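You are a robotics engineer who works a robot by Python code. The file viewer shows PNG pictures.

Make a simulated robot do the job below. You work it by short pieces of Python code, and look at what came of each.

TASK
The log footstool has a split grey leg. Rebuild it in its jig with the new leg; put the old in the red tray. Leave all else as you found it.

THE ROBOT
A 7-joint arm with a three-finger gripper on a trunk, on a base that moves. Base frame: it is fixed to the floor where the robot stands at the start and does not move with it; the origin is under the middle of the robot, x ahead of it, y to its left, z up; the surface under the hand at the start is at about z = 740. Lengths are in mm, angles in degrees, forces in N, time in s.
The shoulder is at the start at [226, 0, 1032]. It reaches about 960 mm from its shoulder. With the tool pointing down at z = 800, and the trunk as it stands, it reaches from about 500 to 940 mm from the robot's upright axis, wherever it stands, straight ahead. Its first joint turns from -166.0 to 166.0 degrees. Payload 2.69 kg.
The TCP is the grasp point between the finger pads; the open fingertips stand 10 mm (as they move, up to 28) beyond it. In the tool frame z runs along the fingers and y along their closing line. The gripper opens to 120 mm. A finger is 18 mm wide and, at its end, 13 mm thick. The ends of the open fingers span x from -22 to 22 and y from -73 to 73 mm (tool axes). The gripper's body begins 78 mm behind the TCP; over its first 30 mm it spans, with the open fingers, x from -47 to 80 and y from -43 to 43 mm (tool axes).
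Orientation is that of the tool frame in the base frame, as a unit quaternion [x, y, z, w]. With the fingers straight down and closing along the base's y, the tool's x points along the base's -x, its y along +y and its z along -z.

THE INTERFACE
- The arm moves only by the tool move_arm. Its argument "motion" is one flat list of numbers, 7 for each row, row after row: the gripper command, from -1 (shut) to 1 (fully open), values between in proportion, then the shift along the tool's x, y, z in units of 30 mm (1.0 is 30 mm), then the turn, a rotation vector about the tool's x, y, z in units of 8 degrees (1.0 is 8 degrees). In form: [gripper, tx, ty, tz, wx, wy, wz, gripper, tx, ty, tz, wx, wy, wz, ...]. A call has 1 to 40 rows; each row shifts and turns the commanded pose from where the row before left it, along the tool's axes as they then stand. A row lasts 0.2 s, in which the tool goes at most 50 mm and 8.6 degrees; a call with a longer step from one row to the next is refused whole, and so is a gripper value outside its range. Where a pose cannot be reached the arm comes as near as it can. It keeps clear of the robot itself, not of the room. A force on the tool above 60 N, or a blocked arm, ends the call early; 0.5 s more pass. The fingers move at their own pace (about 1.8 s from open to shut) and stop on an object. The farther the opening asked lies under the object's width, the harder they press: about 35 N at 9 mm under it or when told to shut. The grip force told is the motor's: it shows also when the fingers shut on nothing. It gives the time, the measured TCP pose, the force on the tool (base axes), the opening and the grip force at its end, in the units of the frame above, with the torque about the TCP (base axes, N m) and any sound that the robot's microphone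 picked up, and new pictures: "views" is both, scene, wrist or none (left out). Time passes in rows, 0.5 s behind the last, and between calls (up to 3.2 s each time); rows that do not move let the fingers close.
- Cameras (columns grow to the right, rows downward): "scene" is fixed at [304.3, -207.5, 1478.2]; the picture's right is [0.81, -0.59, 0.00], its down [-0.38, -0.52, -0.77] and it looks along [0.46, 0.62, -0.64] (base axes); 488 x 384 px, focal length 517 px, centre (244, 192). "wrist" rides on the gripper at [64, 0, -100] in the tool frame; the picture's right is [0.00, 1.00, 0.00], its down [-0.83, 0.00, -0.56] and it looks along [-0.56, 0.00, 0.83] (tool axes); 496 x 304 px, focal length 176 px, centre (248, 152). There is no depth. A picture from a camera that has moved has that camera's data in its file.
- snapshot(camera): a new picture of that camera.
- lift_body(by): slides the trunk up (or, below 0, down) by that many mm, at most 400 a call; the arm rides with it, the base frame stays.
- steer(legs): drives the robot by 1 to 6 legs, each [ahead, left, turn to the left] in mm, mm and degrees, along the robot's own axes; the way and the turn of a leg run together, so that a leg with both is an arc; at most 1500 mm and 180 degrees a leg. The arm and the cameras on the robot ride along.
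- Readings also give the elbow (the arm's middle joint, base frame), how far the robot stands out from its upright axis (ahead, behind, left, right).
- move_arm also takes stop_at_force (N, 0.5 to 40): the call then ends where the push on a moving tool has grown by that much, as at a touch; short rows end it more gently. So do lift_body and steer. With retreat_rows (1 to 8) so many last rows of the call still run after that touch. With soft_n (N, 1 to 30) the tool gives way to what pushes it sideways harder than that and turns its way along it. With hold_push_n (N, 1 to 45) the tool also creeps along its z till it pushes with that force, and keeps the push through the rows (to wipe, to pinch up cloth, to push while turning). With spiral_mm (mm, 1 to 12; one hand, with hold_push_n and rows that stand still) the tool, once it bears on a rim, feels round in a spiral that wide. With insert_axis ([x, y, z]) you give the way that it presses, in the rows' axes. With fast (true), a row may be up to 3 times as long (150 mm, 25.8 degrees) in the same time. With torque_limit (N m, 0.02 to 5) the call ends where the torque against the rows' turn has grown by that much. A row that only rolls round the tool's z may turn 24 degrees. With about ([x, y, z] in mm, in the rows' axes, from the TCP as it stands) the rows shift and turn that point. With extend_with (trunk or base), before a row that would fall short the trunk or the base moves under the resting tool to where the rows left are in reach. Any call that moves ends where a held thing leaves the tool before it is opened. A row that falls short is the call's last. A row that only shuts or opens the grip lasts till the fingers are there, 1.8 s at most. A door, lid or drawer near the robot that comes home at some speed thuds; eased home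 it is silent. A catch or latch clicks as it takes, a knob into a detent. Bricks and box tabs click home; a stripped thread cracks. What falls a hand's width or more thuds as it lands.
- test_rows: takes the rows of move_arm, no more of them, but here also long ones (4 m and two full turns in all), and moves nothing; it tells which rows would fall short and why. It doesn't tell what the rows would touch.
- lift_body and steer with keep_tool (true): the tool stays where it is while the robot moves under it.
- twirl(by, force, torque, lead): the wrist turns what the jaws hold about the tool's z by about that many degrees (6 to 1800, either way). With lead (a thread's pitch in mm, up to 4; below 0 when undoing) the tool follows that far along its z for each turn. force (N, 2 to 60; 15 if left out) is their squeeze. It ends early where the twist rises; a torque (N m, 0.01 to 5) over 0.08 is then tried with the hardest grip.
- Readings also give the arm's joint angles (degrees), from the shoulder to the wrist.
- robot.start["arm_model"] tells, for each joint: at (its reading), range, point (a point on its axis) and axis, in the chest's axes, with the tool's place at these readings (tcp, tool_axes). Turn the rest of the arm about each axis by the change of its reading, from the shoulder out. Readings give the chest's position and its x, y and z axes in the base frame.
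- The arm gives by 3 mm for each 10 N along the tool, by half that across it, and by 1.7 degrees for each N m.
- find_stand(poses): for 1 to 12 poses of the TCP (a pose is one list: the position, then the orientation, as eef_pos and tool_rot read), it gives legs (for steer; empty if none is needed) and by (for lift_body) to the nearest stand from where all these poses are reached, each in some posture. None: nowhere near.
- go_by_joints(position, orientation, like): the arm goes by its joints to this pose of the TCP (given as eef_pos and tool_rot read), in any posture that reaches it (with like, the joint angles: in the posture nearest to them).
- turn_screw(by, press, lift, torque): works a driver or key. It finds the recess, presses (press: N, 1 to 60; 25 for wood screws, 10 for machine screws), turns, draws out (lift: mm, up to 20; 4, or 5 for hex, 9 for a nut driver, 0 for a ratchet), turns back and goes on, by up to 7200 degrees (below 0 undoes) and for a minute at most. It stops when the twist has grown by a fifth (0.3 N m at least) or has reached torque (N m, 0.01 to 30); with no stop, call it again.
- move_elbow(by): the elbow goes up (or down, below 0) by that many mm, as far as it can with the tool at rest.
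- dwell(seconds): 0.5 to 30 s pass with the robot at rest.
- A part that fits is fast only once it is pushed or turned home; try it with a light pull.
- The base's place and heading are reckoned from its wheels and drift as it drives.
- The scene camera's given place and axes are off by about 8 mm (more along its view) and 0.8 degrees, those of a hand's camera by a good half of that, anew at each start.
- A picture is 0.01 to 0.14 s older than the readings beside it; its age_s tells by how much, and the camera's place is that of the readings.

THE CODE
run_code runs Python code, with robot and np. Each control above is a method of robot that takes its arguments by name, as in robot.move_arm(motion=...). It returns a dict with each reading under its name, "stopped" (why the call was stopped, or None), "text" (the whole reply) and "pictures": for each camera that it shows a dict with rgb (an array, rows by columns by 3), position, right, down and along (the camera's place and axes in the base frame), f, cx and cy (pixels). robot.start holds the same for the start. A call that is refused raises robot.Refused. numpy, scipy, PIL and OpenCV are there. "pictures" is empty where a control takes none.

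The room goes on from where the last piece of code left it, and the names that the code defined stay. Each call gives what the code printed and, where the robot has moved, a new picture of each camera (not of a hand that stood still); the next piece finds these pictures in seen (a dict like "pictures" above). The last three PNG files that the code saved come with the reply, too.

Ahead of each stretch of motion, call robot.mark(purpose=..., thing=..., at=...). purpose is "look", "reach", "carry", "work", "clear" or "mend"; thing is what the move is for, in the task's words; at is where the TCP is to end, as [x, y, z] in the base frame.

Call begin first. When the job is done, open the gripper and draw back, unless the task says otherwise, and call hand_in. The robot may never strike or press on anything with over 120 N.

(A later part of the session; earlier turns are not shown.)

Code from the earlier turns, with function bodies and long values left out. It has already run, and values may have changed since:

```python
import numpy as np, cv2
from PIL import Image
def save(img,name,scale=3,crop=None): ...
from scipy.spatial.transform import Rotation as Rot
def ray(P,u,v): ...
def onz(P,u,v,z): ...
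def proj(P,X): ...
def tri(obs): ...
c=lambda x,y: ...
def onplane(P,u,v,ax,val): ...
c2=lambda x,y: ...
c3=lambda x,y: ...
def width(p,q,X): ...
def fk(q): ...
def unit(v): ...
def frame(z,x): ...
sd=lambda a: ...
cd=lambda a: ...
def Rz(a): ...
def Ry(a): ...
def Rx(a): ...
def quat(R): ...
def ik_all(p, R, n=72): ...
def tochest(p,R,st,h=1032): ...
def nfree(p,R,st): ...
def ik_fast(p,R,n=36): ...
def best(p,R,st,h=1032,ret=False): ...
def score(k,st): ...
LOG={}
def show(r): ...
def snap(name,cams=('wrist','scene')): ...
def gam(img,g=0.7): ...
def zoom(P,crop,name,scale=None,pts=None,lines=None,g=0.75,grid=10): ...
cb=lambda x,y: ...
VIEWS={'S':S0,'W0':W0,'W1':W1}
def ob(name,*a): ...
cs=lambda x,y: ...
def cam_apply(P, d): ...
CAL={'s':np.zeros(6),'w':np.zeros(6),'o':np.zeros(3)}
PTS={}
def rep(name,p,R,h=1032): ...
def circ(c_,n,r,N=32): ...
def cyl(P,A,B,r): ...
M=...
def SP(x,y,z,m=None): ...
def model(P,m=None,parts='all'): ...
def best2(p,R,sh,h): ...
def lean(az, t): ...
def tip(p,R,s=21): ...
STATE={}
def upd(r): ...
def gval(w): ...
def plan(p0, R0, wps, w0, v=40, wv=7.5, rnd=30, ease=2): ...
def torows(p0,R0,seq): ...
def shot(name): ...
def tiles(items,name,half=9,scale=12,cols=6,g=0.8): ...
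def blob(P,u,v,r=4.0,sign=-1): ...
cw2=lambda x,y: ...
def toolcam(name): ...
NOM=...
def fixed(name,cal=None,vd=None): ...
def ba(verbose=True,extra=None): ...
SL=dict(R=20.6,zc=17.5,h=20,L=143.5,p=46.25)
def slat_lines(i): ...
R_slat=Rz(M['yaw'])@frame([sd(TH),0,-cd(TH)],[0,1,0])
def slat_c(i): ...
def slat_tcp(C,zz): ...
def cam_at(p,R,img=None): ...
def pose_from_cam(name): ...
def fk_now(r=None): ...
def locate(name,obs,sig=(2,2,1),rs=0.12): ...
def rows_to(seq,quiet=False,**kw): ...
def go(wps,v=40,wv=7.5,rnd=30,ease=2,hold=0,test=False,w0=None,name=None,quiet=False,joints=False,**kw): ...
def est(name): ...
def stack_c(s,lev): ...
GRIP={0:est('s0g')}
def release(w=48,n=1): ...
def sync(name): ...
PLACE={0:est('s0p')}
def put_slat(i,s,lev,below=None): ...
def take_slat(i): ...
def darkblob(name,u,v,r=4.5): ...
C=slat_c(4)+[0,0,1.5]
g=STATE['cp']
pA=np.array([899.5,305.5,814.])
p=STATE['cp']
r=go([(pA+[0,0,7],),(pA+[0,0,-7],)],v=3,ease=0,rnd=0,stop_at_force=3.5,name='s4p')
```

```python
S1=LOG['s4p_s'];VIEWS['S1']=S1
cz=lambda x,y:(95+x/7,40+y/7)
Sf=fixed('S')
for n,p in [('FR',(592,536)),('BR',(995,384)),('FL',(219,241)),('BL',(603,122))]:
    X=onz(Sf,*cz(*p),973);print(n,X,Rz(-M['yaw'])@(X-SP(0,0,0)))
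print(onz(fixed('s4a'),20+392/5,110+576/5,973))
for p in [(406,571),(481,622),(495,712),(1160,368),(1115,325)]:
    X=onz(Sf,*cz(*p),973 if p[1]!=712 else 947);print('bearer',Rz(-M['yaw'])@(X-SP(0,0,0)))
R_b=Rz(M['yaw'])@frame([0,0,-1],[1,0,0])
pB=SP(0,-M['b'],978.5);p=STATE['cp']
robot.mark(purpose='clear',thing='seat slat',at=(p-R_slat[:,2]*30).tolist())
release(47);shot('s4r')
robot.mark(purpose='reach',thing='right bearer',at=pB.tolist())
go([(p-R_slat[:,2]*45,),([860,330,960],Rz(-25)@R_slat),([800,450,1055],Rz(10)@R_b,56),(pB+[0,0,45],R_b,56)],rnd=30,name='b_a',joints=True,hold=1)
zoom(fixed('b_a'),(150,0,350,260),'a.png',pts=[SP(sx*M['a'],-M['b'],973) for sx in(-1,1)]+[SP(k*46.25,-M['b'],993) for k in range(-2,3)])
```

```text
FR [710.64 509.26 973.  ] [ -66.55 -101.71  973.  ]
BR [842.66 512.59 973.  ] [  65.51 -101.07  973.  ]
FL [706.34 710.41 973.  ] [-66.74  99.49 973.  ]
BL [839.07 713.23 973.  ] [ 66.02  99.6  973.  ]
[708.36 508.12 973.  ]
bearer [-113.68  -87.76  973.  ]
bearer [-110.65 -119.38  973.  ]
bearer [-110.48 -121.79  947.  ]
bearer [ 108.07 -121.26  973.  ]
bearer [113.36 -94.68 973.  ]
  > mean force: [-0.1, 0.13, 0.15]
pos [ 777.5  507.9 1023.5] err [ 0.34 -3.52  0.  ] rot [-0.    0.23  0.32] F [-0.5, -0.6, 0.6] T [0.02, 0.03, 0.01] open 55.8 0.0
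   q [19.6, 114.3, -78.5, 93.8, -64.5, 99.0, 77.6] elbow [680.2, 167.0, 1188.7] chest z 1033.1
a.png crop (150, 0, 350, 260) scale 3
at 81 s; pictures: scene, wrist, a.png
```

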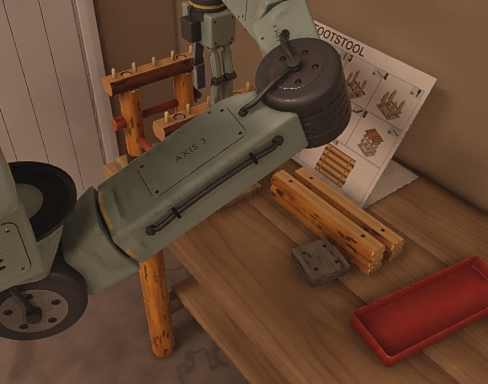

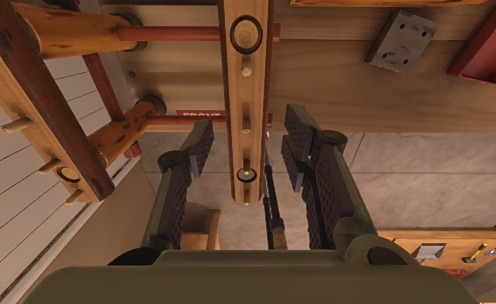

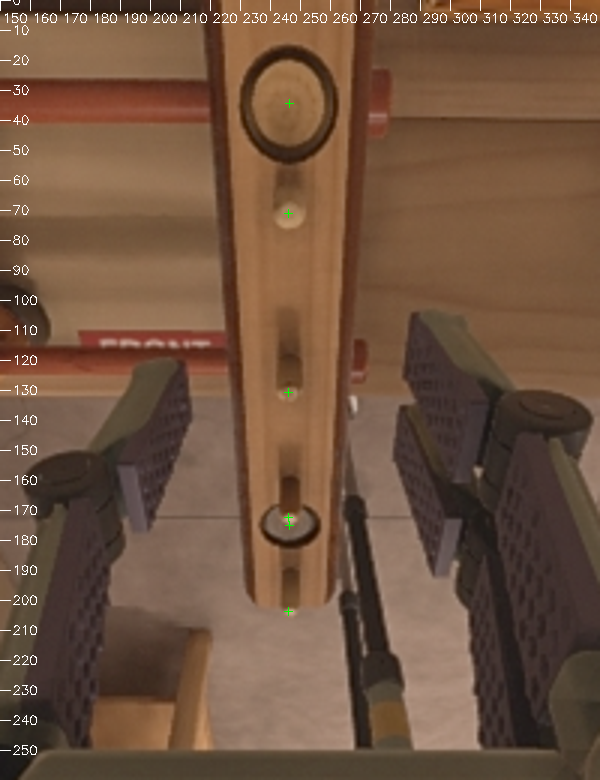

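```python
M['a']=66.3
pv,Rv,res_=locate('b_a',[(SP(M['a'],-M['b'],973),246.4,34.7),(SP(-M['a'],-M['b'],973),246.9,174.5),(SP(46.25,-M['b'],993),246.6,71.5),(SP(-92.5,-M['b'],993),246.8,203.5)])
print(pv,est('b_a'),res_,np.degrees(Rot.from_matrix(Rv@R_b.T).as_rotvec()))
STATE['cp']=pv
go([(pB+[0,0,25],),(pB,)],v=14,ease=1,rnd=5)
r=rows_to([(pB,R_b,28)]*2);shot('b_g');GRIP['b']=est('b_g')
if 36<r['opening']<44:
    robot.mark(purpose='work',thing='right bearer',at=(pB+[0,0,34]).tolist())
    r=go([(pB+[0,0,34],)],v=5,ease=0,stop_at_force=25,name='b_u',hold=2)
Image.fromarray(np.hstack([zoom(LOG[n+'_w'],(170,0,330,260),None,scale=3) for n in('b_g','b_u') if n+'_w' in LOG])).save('a.png')
```

```text
[ 779.78  509.97 1024.6 ] [ 778.74  508.72 1024.48] [ 0.21  0.7  -0.07  0.04 -0.15 -0.88 -0.05  0.29] [-0.07  0.33  0.4 ]
pos [775.1 510.  979.4] err [-2.06 -1.42  0.9 ] rot [-0.    0.11 -0.02] F [0.3, 0.0, 0.0] T [0.01, 0.03, -0.01] open 55.8 0.1
pos [775.1 509.9 979.5] err [-2.06 -1.52  1.  ] rot [-0.    0.11 -0.14] F [0.2, -0.5, 1.0] T [-0.02, -0.02, 0.03] open 41.1 34.8
  > mean force: [-0.13, -0.1, 0.15]
pos [ 774.9  510.8 1012.5] err [-2.26 -0.62  0.  ] rot [-0.    0.11 -0.02] F [0.1, 0.4, -1.8] T [0.01, 0.0, 0.0] open 41.1 35.2
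  > mean force: [-0.06, -0.22, -0.88]
None crop (170, 0, 330, 260) scale 3
None crop (170, 0, 330, 260) scale 3
at 86 s; pictures: scene, wrist, a.png
```

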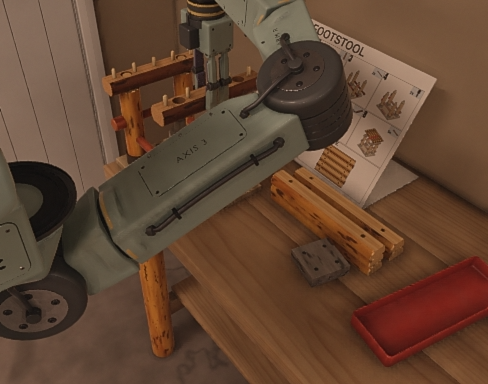

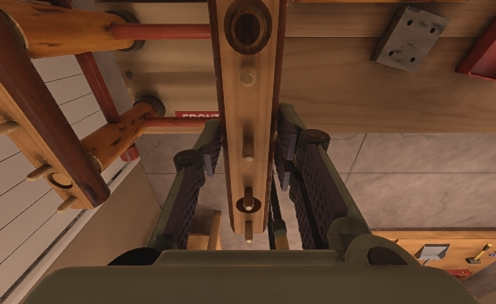

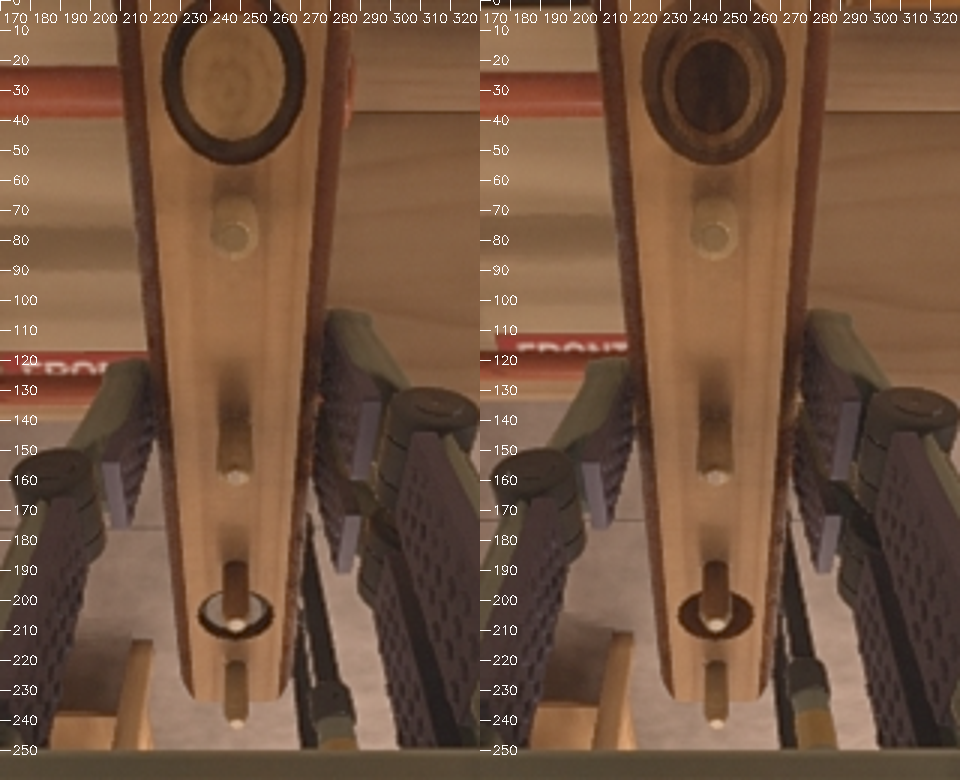

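```python
sync('b_u')
pBt=np.array([762,368,772.])
robot.mark(purpose='carry',thing='right bearer',at=pBt.tolist())
go([([772,490,1020],),([764,385,1005],),(pBt+[0,0,120],),(pBt+[0,0,10],)],rnd=30,joints=True,name='b_b');sync('b_b')
r=go([(pBt+[0,0,6],),(pBt+[0,0,-7],)],v=3,ease=0,rnd=0,stop_at_force=3.5,name='b_p')
PLACE['b']=est('b_p');print(PLACE['b'])
zoom(LOG['b_p_s'],(150,90,280,230),'a.png')
```

```text
pos [761.1 369.2 780.6] err [-0.9  1.2 -1.4] rot [-0.    0.11 -0.02] F [0.3, -0.2, 0.0] T [0.02, 0.01, -0.01] open 41.1 35.5
   q [42.6, 95.0, -96.1, 120.4, -88.5, 82.3, 76.7] elbow [653.4, 28.4, 1062.9] chest z 1037.0
pos [761.5 366.7 775.8] err [-0.5 -1.3 10.8] rot [-0.    0.11 -0.14] F [-0.1, 0.4, -1.4] T [0.0, -0.01, 0.01] open 41.1 35.0
  > stopped in row 5: the force on the tool changed by as much as was asked; the commanded pose now lies on the row's line, as far along as the tool got
[761.31 367.23 774.94]
a.png crop (150, 90, 280, 230) scale 7
at 90 s; pictures: scene, wrist, a.png
```

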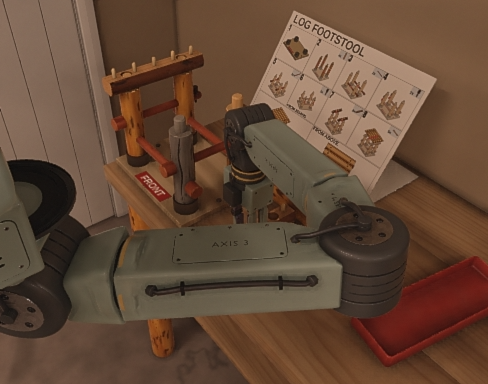

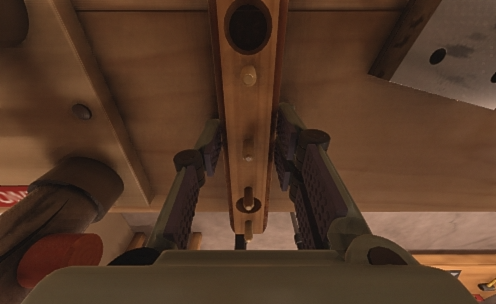

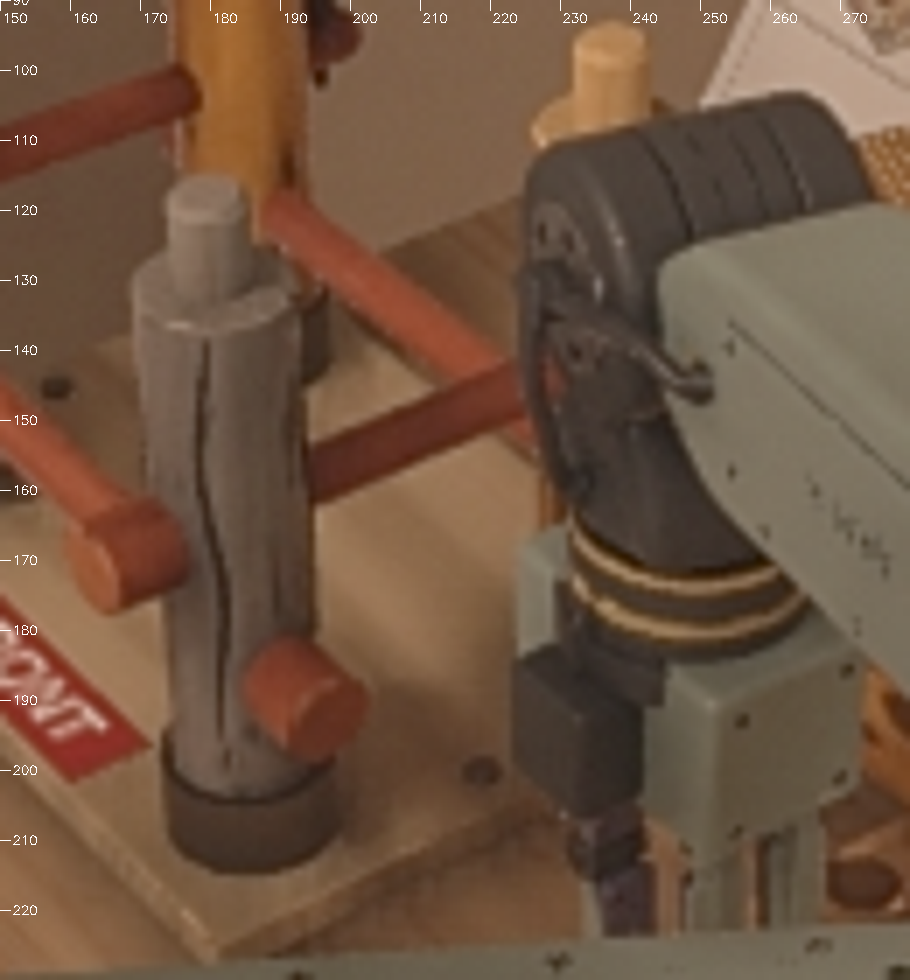

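```python
def pin_pose(X,az,beta,xc):
    # X: point where the pin's axis crosses the fingertip plane
    R=lean(az,beta);return np.array(X)-R@np.array([xc,0,28.]),R
pinR=SP(M['a']+31.5,-M['b']-0.5,877)
pP,R_pR=pin_pose(pinR,M['yaw']+26,8,-5.5);print(pP)
robot.mark(purpose='clear',thing='right bearer',at=(STATE['cp']+[0,0,60]).tolist())
p=STATE['cp']+[0,0,-1.2]
rows_to([(p,R_b,28),(p,R_b,52),(p,R_b,52)]);shot('b_r')
robot.mark(purpose='reach',thing='pin of the upper rung',at=pP.tolist())
go([(p+[0,0,70],),([840,410,960],None,36),([895,490,1015],R_pR,26),(pP-R_pR[:,2]*75+[6,0,0],),(pP-R_pR[:,2]*36,)],rnd=25,name='pR_a',joints=True,hold=1)
M.update(r=21.3,rh=13.5,pin=31.5)
P_=fixed('pR_a');zoom(P_,(180,60,320,220),'a.png',lines=model(P_));zoom(P_,(180,60,320,220),'b.png')
```

```text
[883.26 517.18 903.96]
pos [760.3 366.1 773.2] err [-1.7 -1.9 -1.4] rot [-0.    0.11 -0.02] F [-0.3, 0.3, 0.1] T [0.02, 0.0, 0.0] open 51.8 0.1
  > mean force: [-0.16, -0.18, 0.09]
pos [886.6 518.2 941.7] err [-1.12 -1.27  2.09] rot [0.15 0.06 0.06] F [-0.1, 0.1, -1.1] T [0.02, 0.03, 0.01] open 25.7 0.1
   q [7.2, 103.4, -87.9, 67.0, -73.7, 103.5, 34.8] elbow [714.6, 235.0, 1122.7] chest z 1037.0
a.png crop (180, 60, 320, 220) scale 6
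b.png crop (180, 60, 320, 220) scale 6
at 95 s; pictures: scene, wrist, a.png, b.png
```

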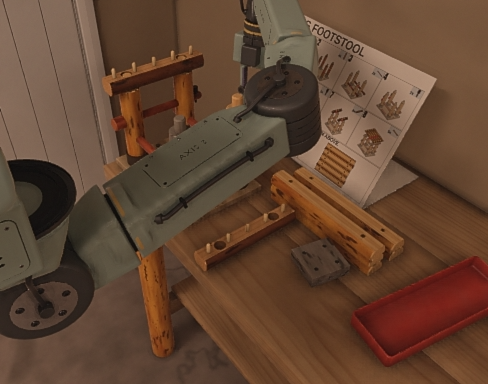

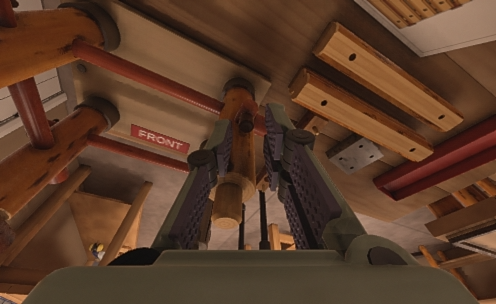

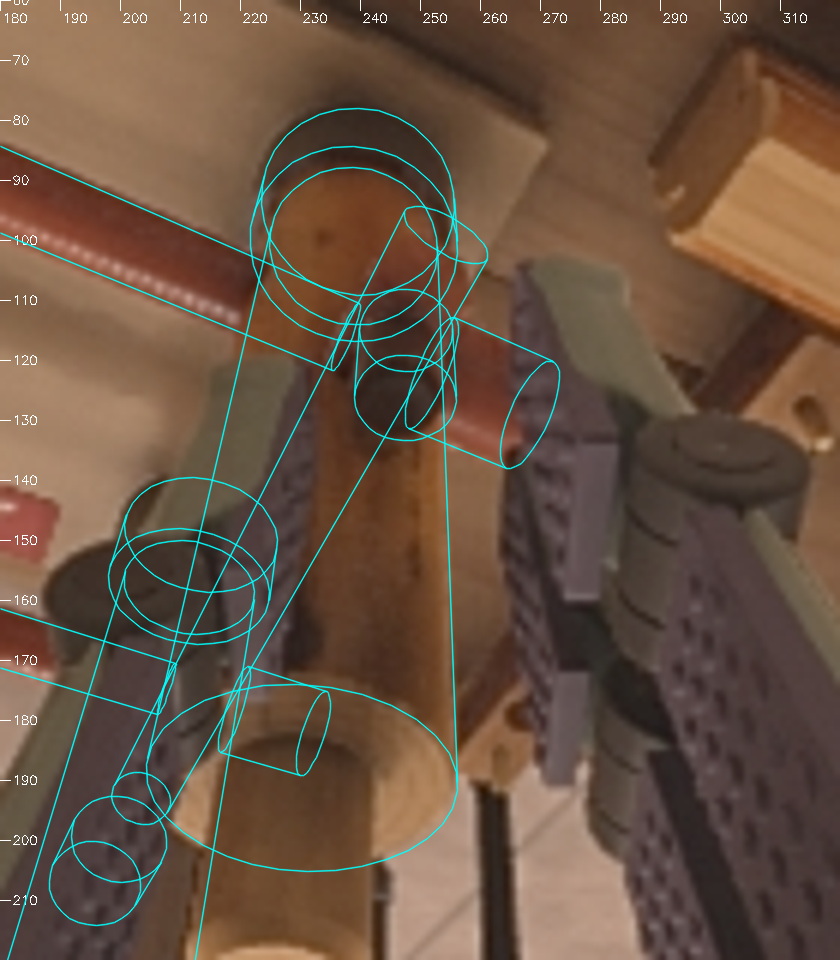

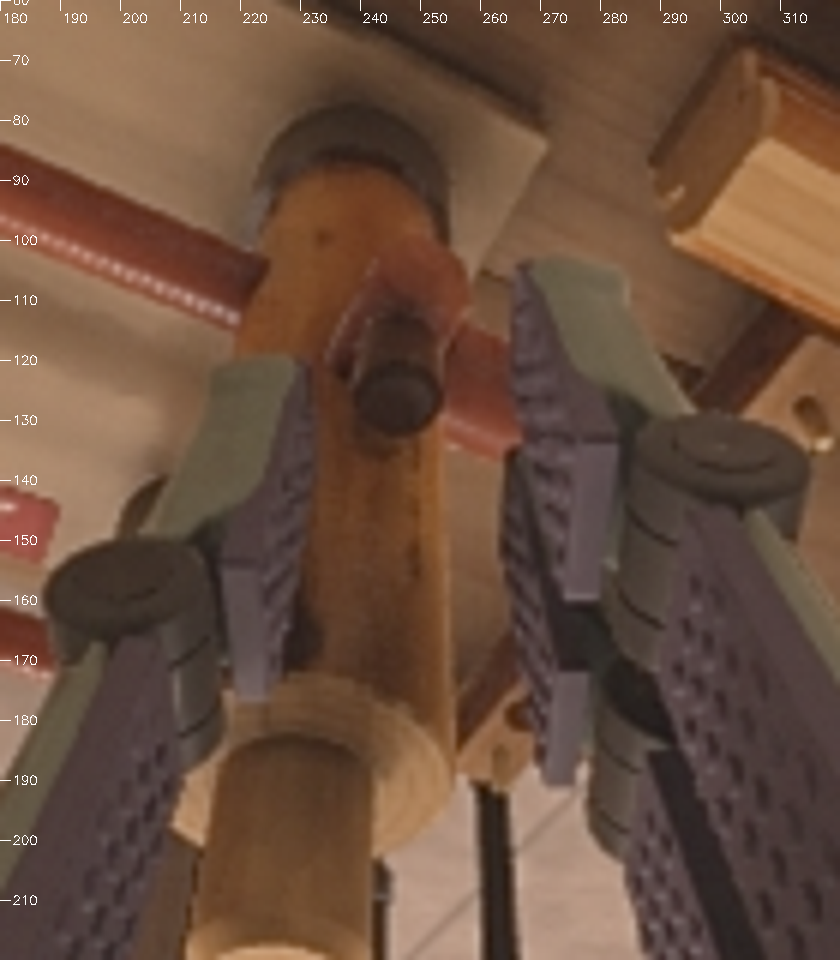

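```python
pv,Rv,res_=locate('pR_a',[(PTS['jigBR'],180+545/6,60+146/6),(SP(M['a'],-M['b'],946),229.3,188.5)]);print(pv,est('pR_a'),res_)
Pc=cam_at(est('pR_a'),pose_from_cam('pR_a')[1],LOG['pR_a_w']['rgb'])
print(tri([(Pc,246.3,126.3),(fixed('W1'),454,123.7),(fixed('W2'),456,145.8)]))
for z in (886,889,892): print(z,onz(Pc,246.3,126.3,z), onz(Pc,246.2,111.7,z-18))
M.update(pr=7,ph=18.5,pin=31,tip=45)
ims=[zoom(fixed('W1'),(420,100,470,140),None,scale=12,lines=model(fixed('W1'))),zoom(fixed('W2'),(422,122,472,162),None,scale=12,lines=model(fixed('W2')))]
Sx=dict(fixed('S'));Sx['rgb']=S1['rgb']
ims2=[zoom(Sx,(170,75,220,115),None,scale=12,lines=model(Sx)),zoom(Sx,(220,112,270,152),None,scale=12,lines=model(Sx))]
Image.fromarray(np.vstack([np.hstack(ims),np.hstack(ims2)])).save('a.png')
```

```text
[887.12 517.25 943.21] [887.42 518.68 941.88] [ 0.5   0.05 -0.24  0.05]
(array([872.2 , 512.59, 888.8 ]), [array([ 0.6, -0.5]), array([-0.4, -0.5]), array([1. , 0.3])])
886 [869.76 512.08 886.  ] [875.14 515.15 868.  ]
889 [871.54 512.94 889.  ] [876.62 515.86 871.  ]
892 [873.31 513.8  892.  ] [878.1  516.57 874.  ]
None crop (420, 100, 470, 140) scale 12
None crop (422, 122, 472, 162) scale 12
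None crop (170, 75, 220, 115) scale 12
None crop (220, 112, 270, 152) scale 12
at 95 s; pictures: a.png
```

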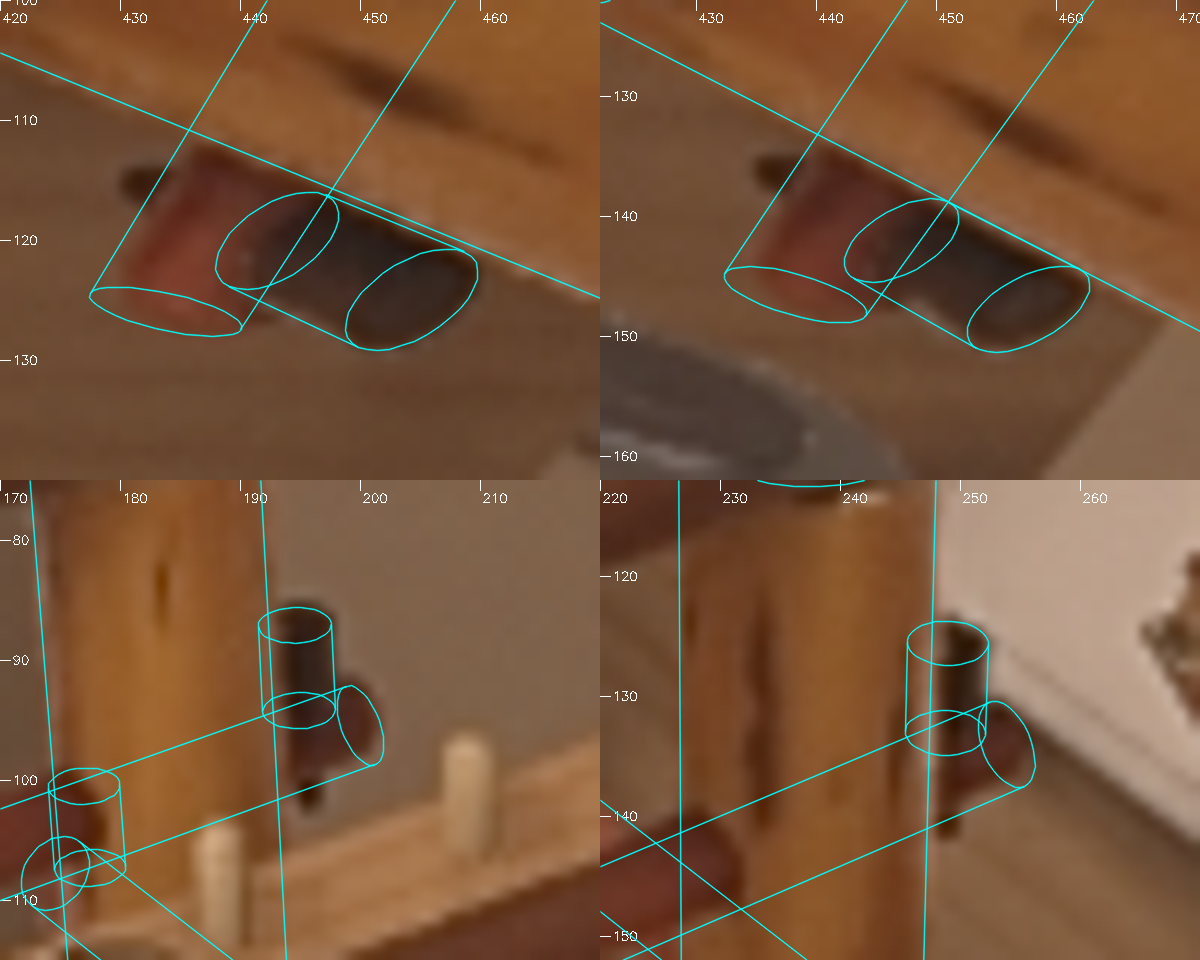

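```python
sync('pR_a')
pinR=np.array([871.9,513.2,875.5])
pP,R_pR=pin_pose(pinR,M['yaw']+29,6,-6.3);print(pP)
go([(pP-R_pR[:,2]*16,R_pR,21)],v=10,ease=1,name='pR_b',stop_at_force=4,hold=1)
TCc=cam_apply(NOM,CAL['w'])
def tz(name,crop,fn,pts=None,lines=None,g=0.6,scale=None):
    P=dict(TCc);P['rgb']=LOG[name+'_w']['rgb'];return zoom(P,crop,fn,pts=pts,lines=lines,g=g,scale=scale)
im=tz('pR_b',(205,85,295,215),'a.png',pts=[[x,0,28] for x in(9,0,-4,-9,-22)])
```

```text
[879.85 517.82 902.69]
pos [880.5 518.3 914.7] err [-0.79 -0.36 -3.9 ] rot [ 0.36  0.27 -0.01] F [0.7, -0.6, 0.2] T [0.02, -0.05, -0.02] open 21.6 0.0
a.png crop (205, 85, 295, 215) scale 7
at 96 s; pictures: scene, wrist, a.png
```

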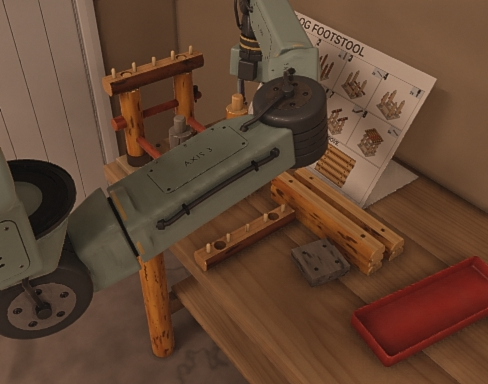

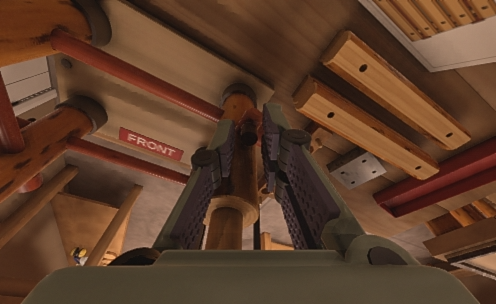

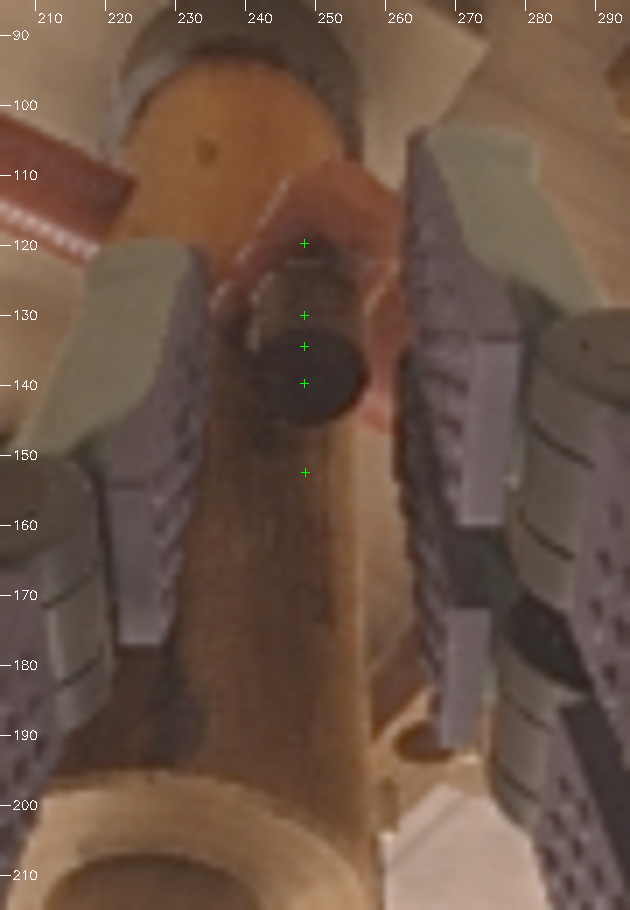

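```python
print(STATE['r']['text'])
r=upd(robot.dwell(seconds=0.5));print(r['text']);shot('pR_b2')
print(est('pR_b'),est('pR_b2'),fk_now()[0])
a=LOG['pR_b_w']['rgb'].astype(np.float32).mean(2);b=LOG['pR_b2_w']['rgb'].astype(np.float32).mean(2)
print(cv2.phaseCorrelate(a[20:110,290:450],b[20:110,290:450]),cv2.phaseCorrelate(a[20:140,20:190],b[20:140,20:190]))
Pa=cam_at(est('pR_a'),pose_from_cam('pR_a')[1]);Pb=cam_at(est('pR_b2'),pose_from_cam('pR_b2')[1])
for z in (887,889,891): print(onz(Pa,246.3,126.3,z),onz(Pb,248.7,138.8,z))
for z in (25,28,31): print(onz(TCc,248.7,138.8,z),onz(TCc,257.3,138.8,z))
```

```text
time_s: 96.3
eef_pos: [880.5, 518.3, 914.7]
tool_rot: [0.964, 0.26, -0.052, 0.01]
force: [0.7, -0.6, 0.2]
wrist_torque: [0.02, -0.05, -0.02]
opening: 21.6
grip_force: 0.0
joint angles: [9.4, 101.8, -88.4, 72.5, -75.5, 99.9, 34.5]
elbow: [717.1, 220.6, 1110.1]
joints allow a turn about the tool's z of: [140.0, -200.0]
trunk travel left (down, up): [-614.0, -1.0]
robot x, y, heading: [132.7, 237.7, 0.1]
stands out: [838.0, 306.0, 333.0, 306.0]
chest position: [261.9, 240.6, 1037.0]
chest axes: [[1.0, 0.0071, 0.0], [-0.0071, 1.0, 0.0], [0.0, 0.0, 1.0]]
time_s: 96.8
eef_pos: [880.6, 518.2, 914.8]
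tool_rot: [0.964, 0.26, -0.052, 0.01]
force: [0.3, 0.0, -0.7]
mean force: [0.03, 0.16, 0.1]
wrist_torque: [0.01, 0.02, 0.01]
opening: 21.6
grip_force: 0.0
joint angles: [9.4, 101.8, -88.4, 72.5, -75.4, 99.9, 34.5]
elbow: [717.1, 220.6, 1110.1]
trunk travel left (down, up): [-614.0, -1.0]
robot x, y, heading: [132.7, 237.7, 0.1]
stands out: [838.0, 306.0, 333.0, 306.0]
chest position: [261.9, 240.6, 1037.0]
chest axes: [[1.0, 0.0071, 0.0], [-0.0071, 1.0, 0.0], [0.0, 0.0, 1.0]]
[880.92 518.45 915.13] [880.97 518.36 915.23] [880.07 516.88 915.65]
((0.39230991023337936, -0.2973247086312938), 1.0042993095186021) ((0.06166773547012383, -0.1204794976087058), 0.9421376588609484)
[870.35 512.37 887.  ] [870.61 512.26 887.  ]
[871.54 512.94 889.  ] [871.86 512.98 889.  ]
[872.72 513.52 891.  ] [873.1  513.69 891.  ]
[-6.45  0.2  25.  ] [-6.48  7.24 25.  ]
[-8.15  0.2  28.  ] [-8.18  7.41 28.  ]
[-9.85  0.2  31.  ] [-9.87  7.58 31.  ]
at 97 s; pictures: scene, wrist
```

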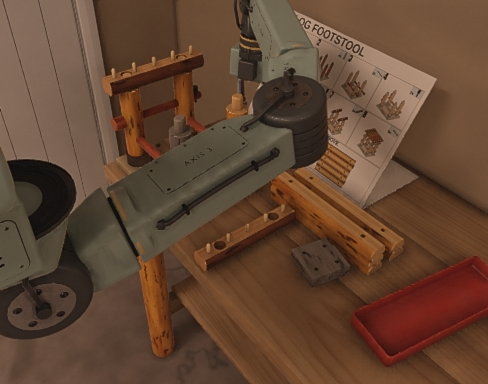

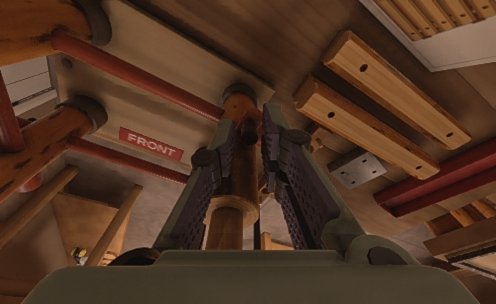

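```python
sync('pR_b2');p=STATE['cp']+R_pR[:,2]*12.3
robot.mark(purpose='reach',thing='pin of the upper rung',at=p.tolist())
go([(p,)],v=4,ease=0,stop_at_force=3)
r=rows_to([(STATE['cp'],R_pR,3)]*2);shot('pR_g');GRIP['pR']=est('pR_g');print(GRIP['pR'])
tz('pR_g',(205,85,295,215),'a.png',pts=[[x,0,28] for x in(9,0,-4,-9,-22)])
if 11<r['opening']<16 and np.linalg.norm(r['force'])<12:
    robot.mark(purpose='work',thing='pin of the upper rung',at=(STATE['cp']+[0,0,30]).tolist())
    r=go([(STATE['cp']+[0,0,30],)],v=5,ease=0,stop_at_force=15,name='pR_u',hold=1)
    tz('pR_u',(205,85,295,215),'b.png')
```

```text
pos [879.9 518.2 902.9] err [ 0.05  0.48 -0.09] rot [ 0.36  0.27 -0.01] F [-0.7, 0.2, 0.7] T [-0.01, -0.01, 0.0] open 21.6 0.4
pos [879.9 518.2 902.9] err [ 0.05  0.48 -0.09] rot [0.25 0.24 0.  ] F [0.0, 0.2, 1.0] T [-0.02, 0.02, -0.02] open 14.3 33.0
  > mean force: [0.15, -0.31, 0.45]
[879.72 518.63 903.28]
a.png crop (205, 85, 295, 215) scale 7
pos [878.6 516.7 933.9] err [-1.25 -1.02  0.91] rot [0.25 0.24 0.  ] F [-0.2, -0.8, 0.3] T [-0.01, 0.02, -0.01] open 14.3 33.4
b.png crop (205, 85, 295, 215) scale 7
at 101 s; pictures: scene, wrist, a.png, b.png
```

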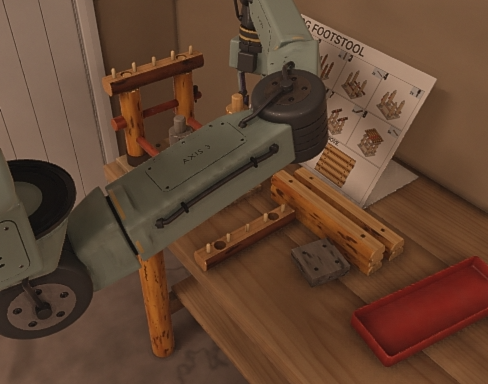

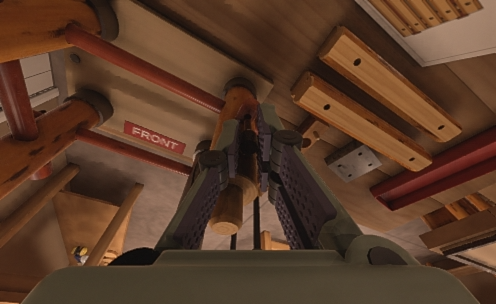

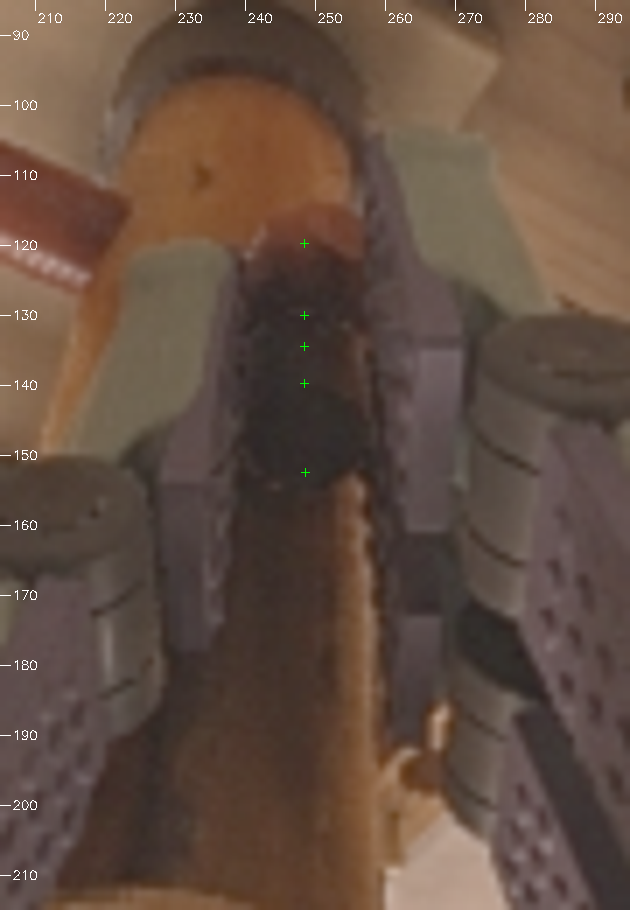

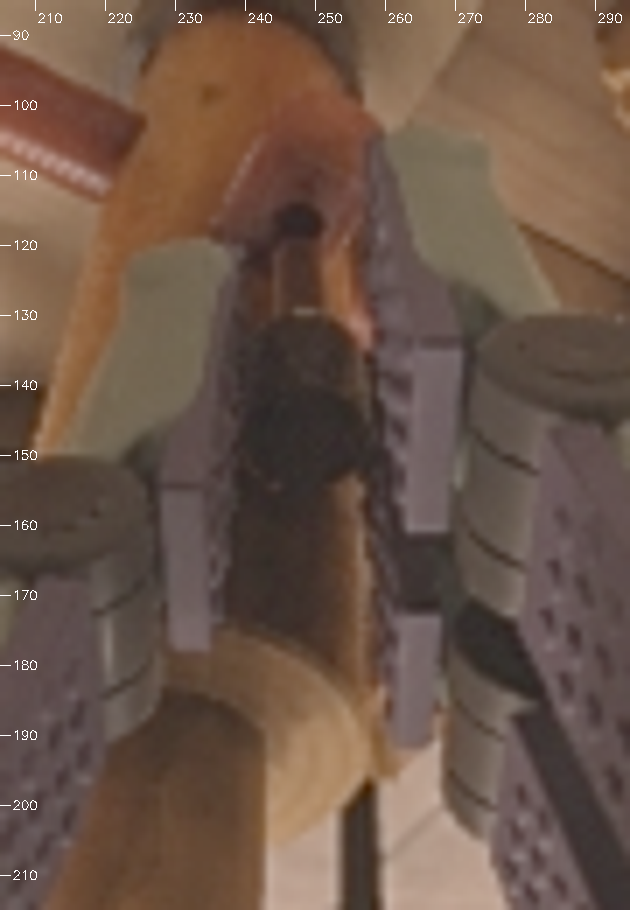

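```python
sync('pR_u')
OFFR=np.array([-7.3,-5.3,-54.3])
pK=np.array([807.4,217.6,762.5-23])-OFFR
robot.mark(purpose='carry',thing='pin of the upper rung',at=pK.tolist())
p=STATE['cp']
go([(p+[18,-2,14],),([895,430,950],),(pK+[10,30,130],),(pK+[0,0,31],)],rnd=25,joints=True,name='pR_k',hold=1)
print(est('pR_k'),est('pR_u'))
Image.fromarray(np.hstack([tz(n,(215,85,285,165),None,scale=9) for n in('pR_u','pR_k')])).save('a.png')
```

```text
pos [812.4 224.4 821.6] err [-2.3  1.5 -3.2] rot [0.25 0.24 0.  ] F [-0.5, -0.1, -0.8] T [0.01, -0.02, -0.02] open 14.3 33.6
   q [56.1, 97.5, -92.2, 109.5, -80.9, 90.9, 23.1] elbow [594.1, -30.6, 1083.0] chest z 1035.8
[813.28 224.76 822.42] [879.46 517.22 933.9 ]
None crop (215, 85, 285, 165) scale 9
None crop (215, 85, 285, 165) scale 9
at 104 s; pictures: scene, wrist, a.png
```

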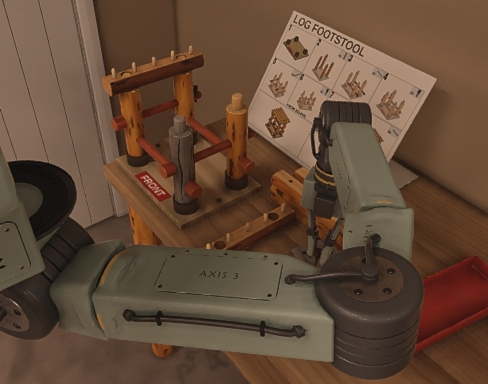

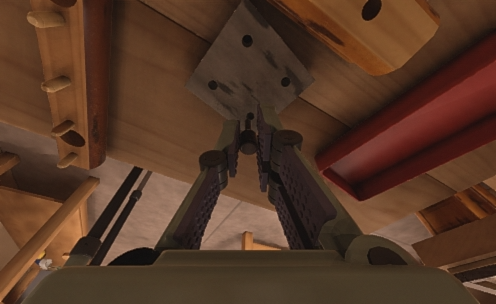

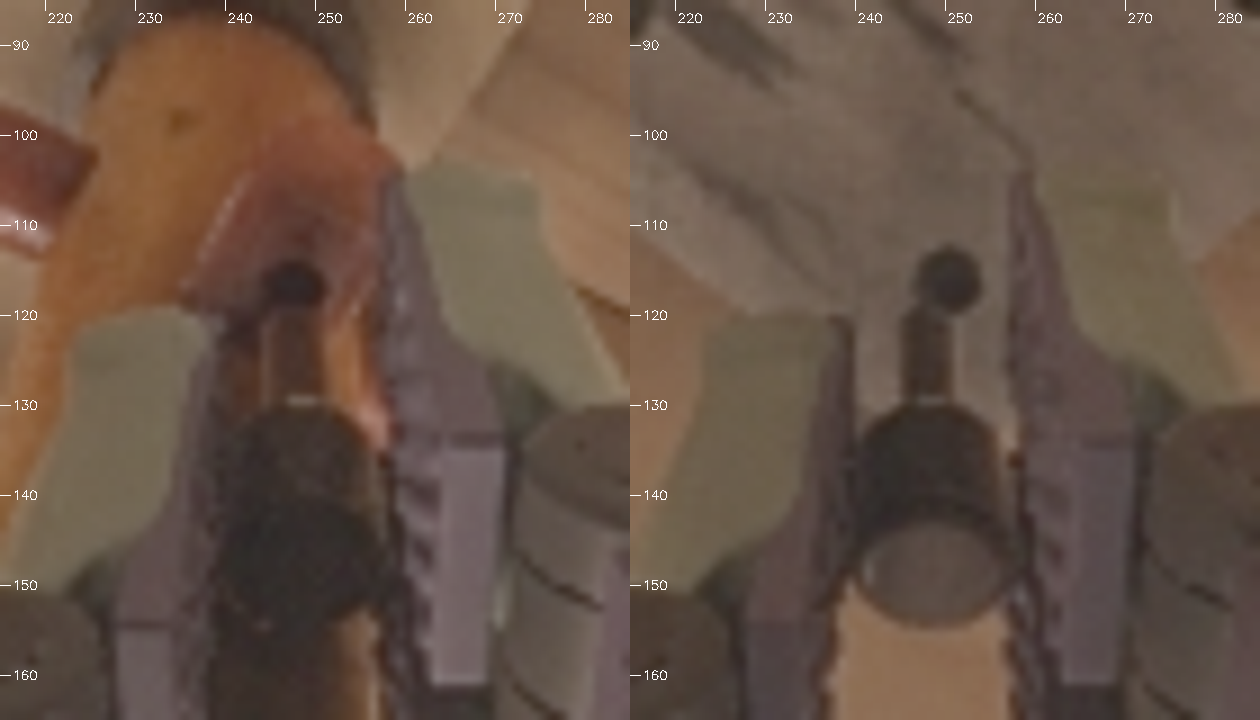

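```python
Pk=fixed('pR_k');obs=[]
for h in('ha','hb','hc','hd'):
    uv=proj(Pk,PTS[h]);b=blob(Pk,*uv,r=7.5 if h!='ha' else 4) if h!='ha' else (250.3,116.1);obs.append((PTS[h],*b));print(h,uv,np.round(b,1))
pv,Rv,res_=locate('pR_k',obs,sig=(3,3,3));print(pv,est('pR_k'),res_)
for z in(52,54,56): print(onz(TCc,247.8,120.6,z))
hole_t=Rv.T@(PTS['ha']-pv);print('hole in tool',hole_t)
```

```text
ha [252.05 117.61] [250.3 116.1]
hb [215.43  86.27] [213.5  85.2]
hc [287.73  83.98] [286.6  81.3]
hd [249.52  43.3 ] [247.5  40.8]
[813.31 223.16 822.9 ] [813.28 224.76 822.42] [ 0.4   0.12 -0.07 -0.64 -0.2   0.6  -0.06 -0.06]
[-2.26 -0.6  52.  ]
[-3.14 -0.61 54.  ]
[-4.01 -0.62 56.  ]
hole in tool [-1.43  2.2  60.53]
at 104 s; pictures: none, as the robot has not moved
```

```python
p=STATE['cp']+R_pR@np.array([1.0,2.8,0])
robot.mark(purpose='carry',thing='pin of the upper rung',at=(est('pR_k')+[0,0,-28]).tolist())
rows_to([(p+[0,0,-1.5],R_pR,3),(p+[0,0,-2.5],R_pR,3)]+[(p+[0,0,-z],R_pR,3) for z in np.arange(6,33,4)],stop_at_force=4);shot('pR_p')
print(est('pR_p')-est('pR_k'))
tz('pR_p',(215,85,285,165),'a.png',scale=9)
```

```text
pos [816.2 220.8 814. ] err [-0.77 -0.18 19.3 ] rot [0.25 0.24 0.  ] F [-0.1, 0.0, 0.5] T [-0.04, 0.02, -0.04] open 14.3 33.6
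  > stopped in row 5: the force on the tool changed by as much as was asked; the commanded pose now lies on the row's line, as far along as the tool got
[ 3.52 -3.26 -7.63]
a.png crop (215, 85, 285, 165) scale 9
at 105 s; pictures: scene, wrist, a.png
```

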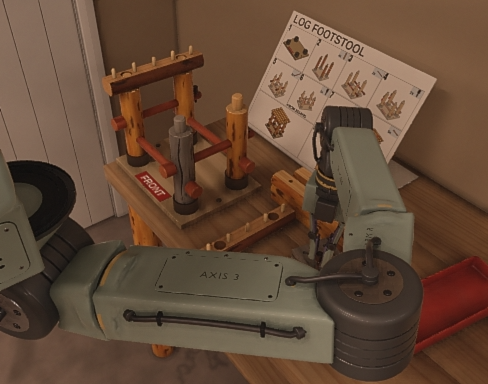

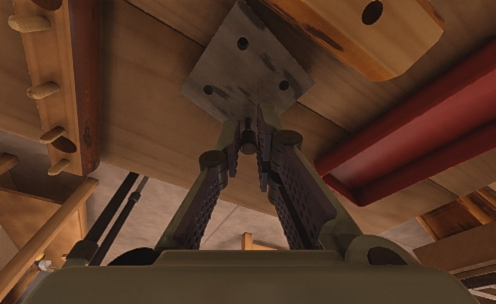

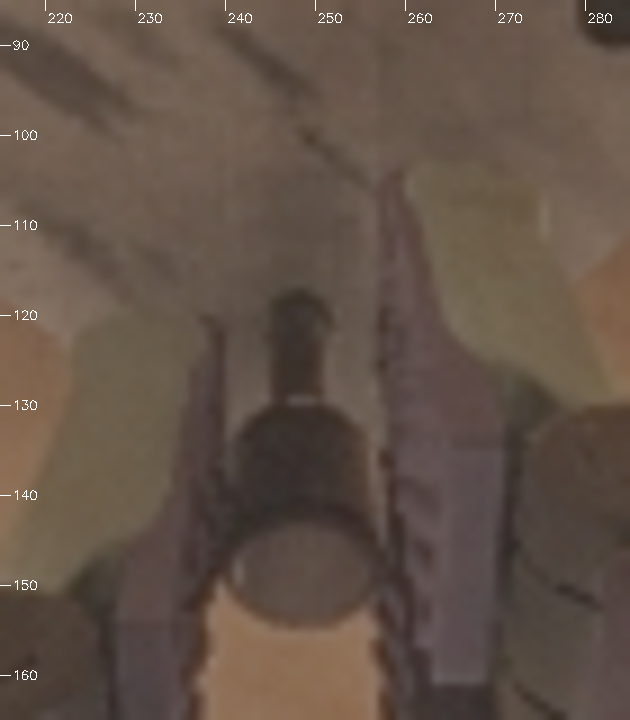

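```python
def locblock(name,skip=(),man={}):
    Pk=fixed(name);obs=[]
    for h in('ha','hb','hc','hd'):
        if h in man: obs.append((PTS[h],*man[h]));continue
        if h in skip: continue
        uv=proj(Pk,PTS[h]);b=blob(Pk,*uv,r=8);obs.append((PTS[h],*b))
    pv,Rv,res_=locate(name,obs,sig=(3,3,3));print(pv,est(name),res_);return pv,Rv
pv,Rv=locblock('pR_p',man={'ha':(248.3,120.2)})
print('hole in tool',Rv.T@(PTS['ha']-pv))
Image.fromarray(np.hstack([tz(n,(236,108,262,140),None,scale=22,g=0.45) for n in('pR_k','pR_p')])).save('a.png')
```

```text
[815.07 221.38 815.28] [816.8  221.5  814.79] [-0.13  0.55 -0.1  -1.27 -0.43  0.83  0.55 -0.04]
hole in tool [-2.86 -0.25 53.04]
None crop (236, 108, 262, 140) scale 22
None crop (236, 108, 262, 140) scale 22
at 105 s; pictures: a.png
```

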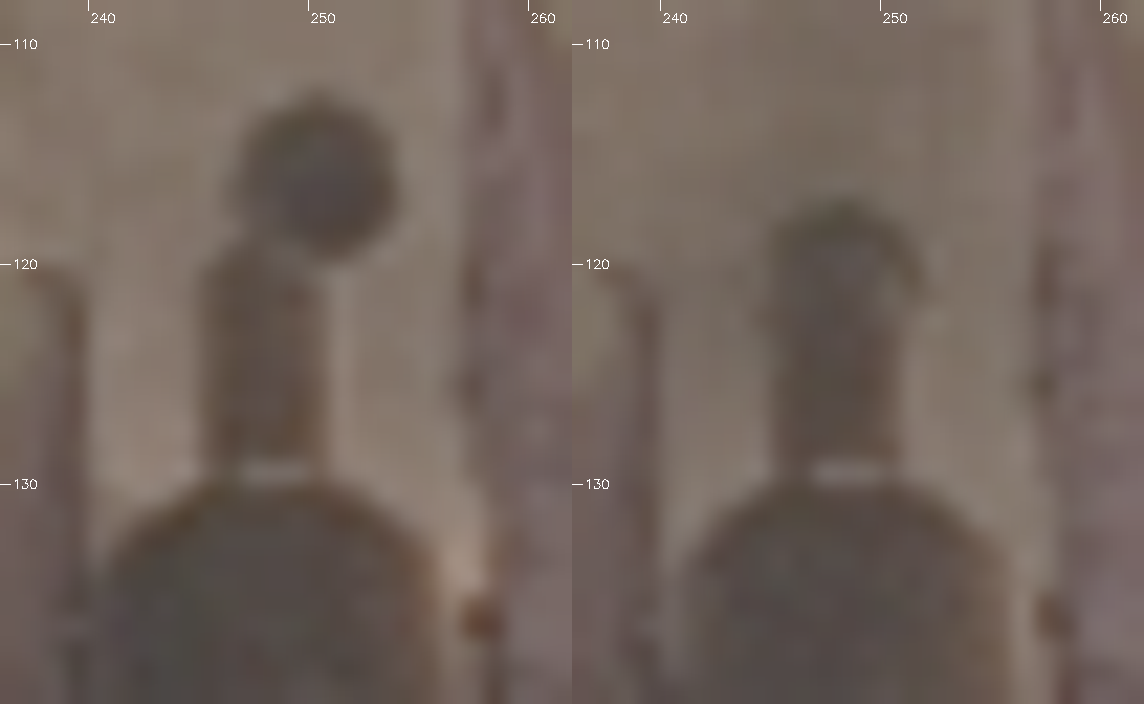

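```python
p=STATE['cp']+R_pR@np.array([0.9,0.4,0])
rows_to([(p+[0,0,0],R_pR,3)]+[(p+[0,0,-z],R_pR,3) for z in np.arange(2,27,3)],stop_at_force=7);shot('pR_p')
print(est('pR_p')-est('pR_k'))
tz('pR_p',(215,85,285,165),'a.png',scale=9)
```

```text
pos [816.6 221.9 796.7] err [-1.34  0.82  8.79] rot [0.25 0.24 0.  ] F [-0.7, 0.4, 0.8] T [-0.03, 0.02, 0.01] open 14.3 33.6
  > stopped in row 10: the force on the tool changed by as much as was asked; the commanded pose now lies on the row's line, as far along as the tool got
[  4.01  -2.35 -25.51]
a.png crop (215, 85, 285, 165) scale 9
at 108 s; pictures: scene, wrist, a.png
```

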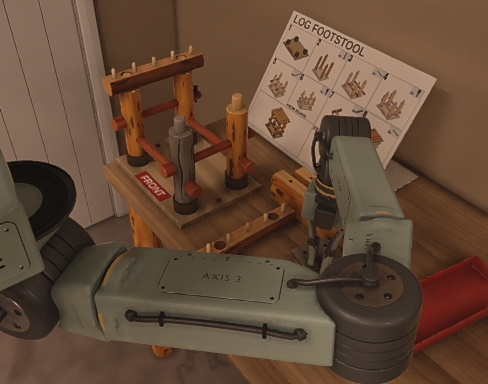

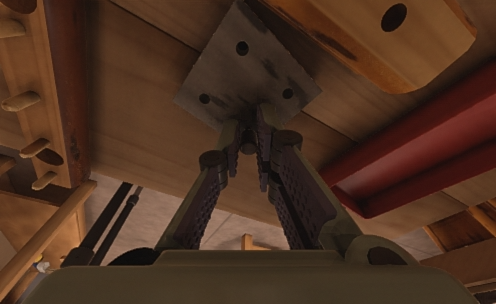

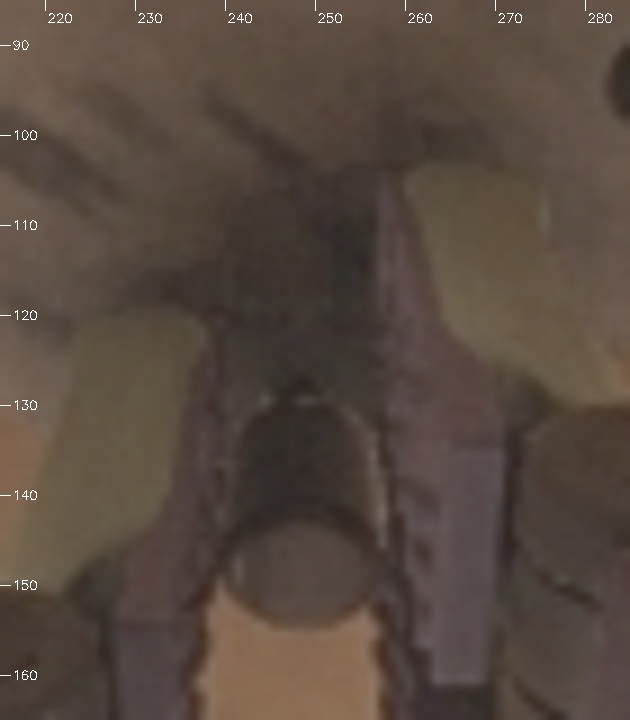

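```python
PLACE['pR']=est('pR_p')
robot.mark(purpose='clear',thing='pin of the upper rung',at=(est('pR_p')+[0,0,40]).tolist())
release(24,2);shot('pR_r');sync('pR_r')
def rung_pose(G,az,beta,s):
    R=lean(az,beta);return np.array(G)-R[:,2]*(28-s),R
pU,R_u=rung_pose(SP(-M['a']-42,-M['b'],864),181.17,18,6.5);print(pU)
p=STATE['cp']
robot.mark(purpose='reach',thing='upper right rung',at=pU.tolist())
go([(p-R_pR[:,2]*40,),([790,270,920],lean(70,8),30),([680,400,985],lean(140,14),38),(pU-R_u[:,2]*36+[0,0,70],R_u,38)],rnd=25,joints=True,wv=8)
r=upd(robot.lift_body(by=-70));print(r['text']);shot('u_a');sync('u_a')
P_=fixed('u_a');zoom(P_,(180,60,320,250),'a.png',lines=model(P_));zoom(P_,(180,60,320,250),'b.png')
```

```text
> mean force: [-0.03, 0.19, 0.22]
[662.24 509.07 884.45]
pos [652.5 508.  990.4] err [ 1.38 -0.85  1.71] rot [-0.09  0.17  0.09] F [-0.1, -0.4, 0.6] T [-0.03, 0.02, 0.03] open 38.9 0.1
   q [18.7, 108.2, -67.6, 126.7, -78.9, 102.5, -70.5] elbow [692.2, 167.0, 1161.3] chest z 1036.0
time_s: 115.0
eef_pos: [652.1, 508.2, 921.5]
tool_rot: [-0.01, 0.988, 0.001, 0.155]
force: [-0.1, 0.0, -0.3]
wrist_torque: [-0.01, -0.01, 0.0]
opening: 38.9
grip_force: 0.1
joint angles: [18.6, 107.9, -67.3, 126.6, -79.0, 102.9, -70.4]
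elbow: [694.8, 169.7, 1089.5]
trunk travel left (down, up): [-543.0, 70.0]
robot x, y, heading: [132.7, 237.7, 0.1]
stands out: [632.0, 306.0, 309.0, 306.0]
chest position: [262.4, 242.1, 965.4]
chest axes: [[1.0, 0.0071, 0.0001], [-0.0071, 1.0, 0.0], [-0.0001, 0.0, 1.0]]
a.png crop (180, 60, 320, 250) scale 5
b.png crop (180, 60, 320, 250) scale 5
at 115 s; pictures: scene, wrist, a.png, b.png
```

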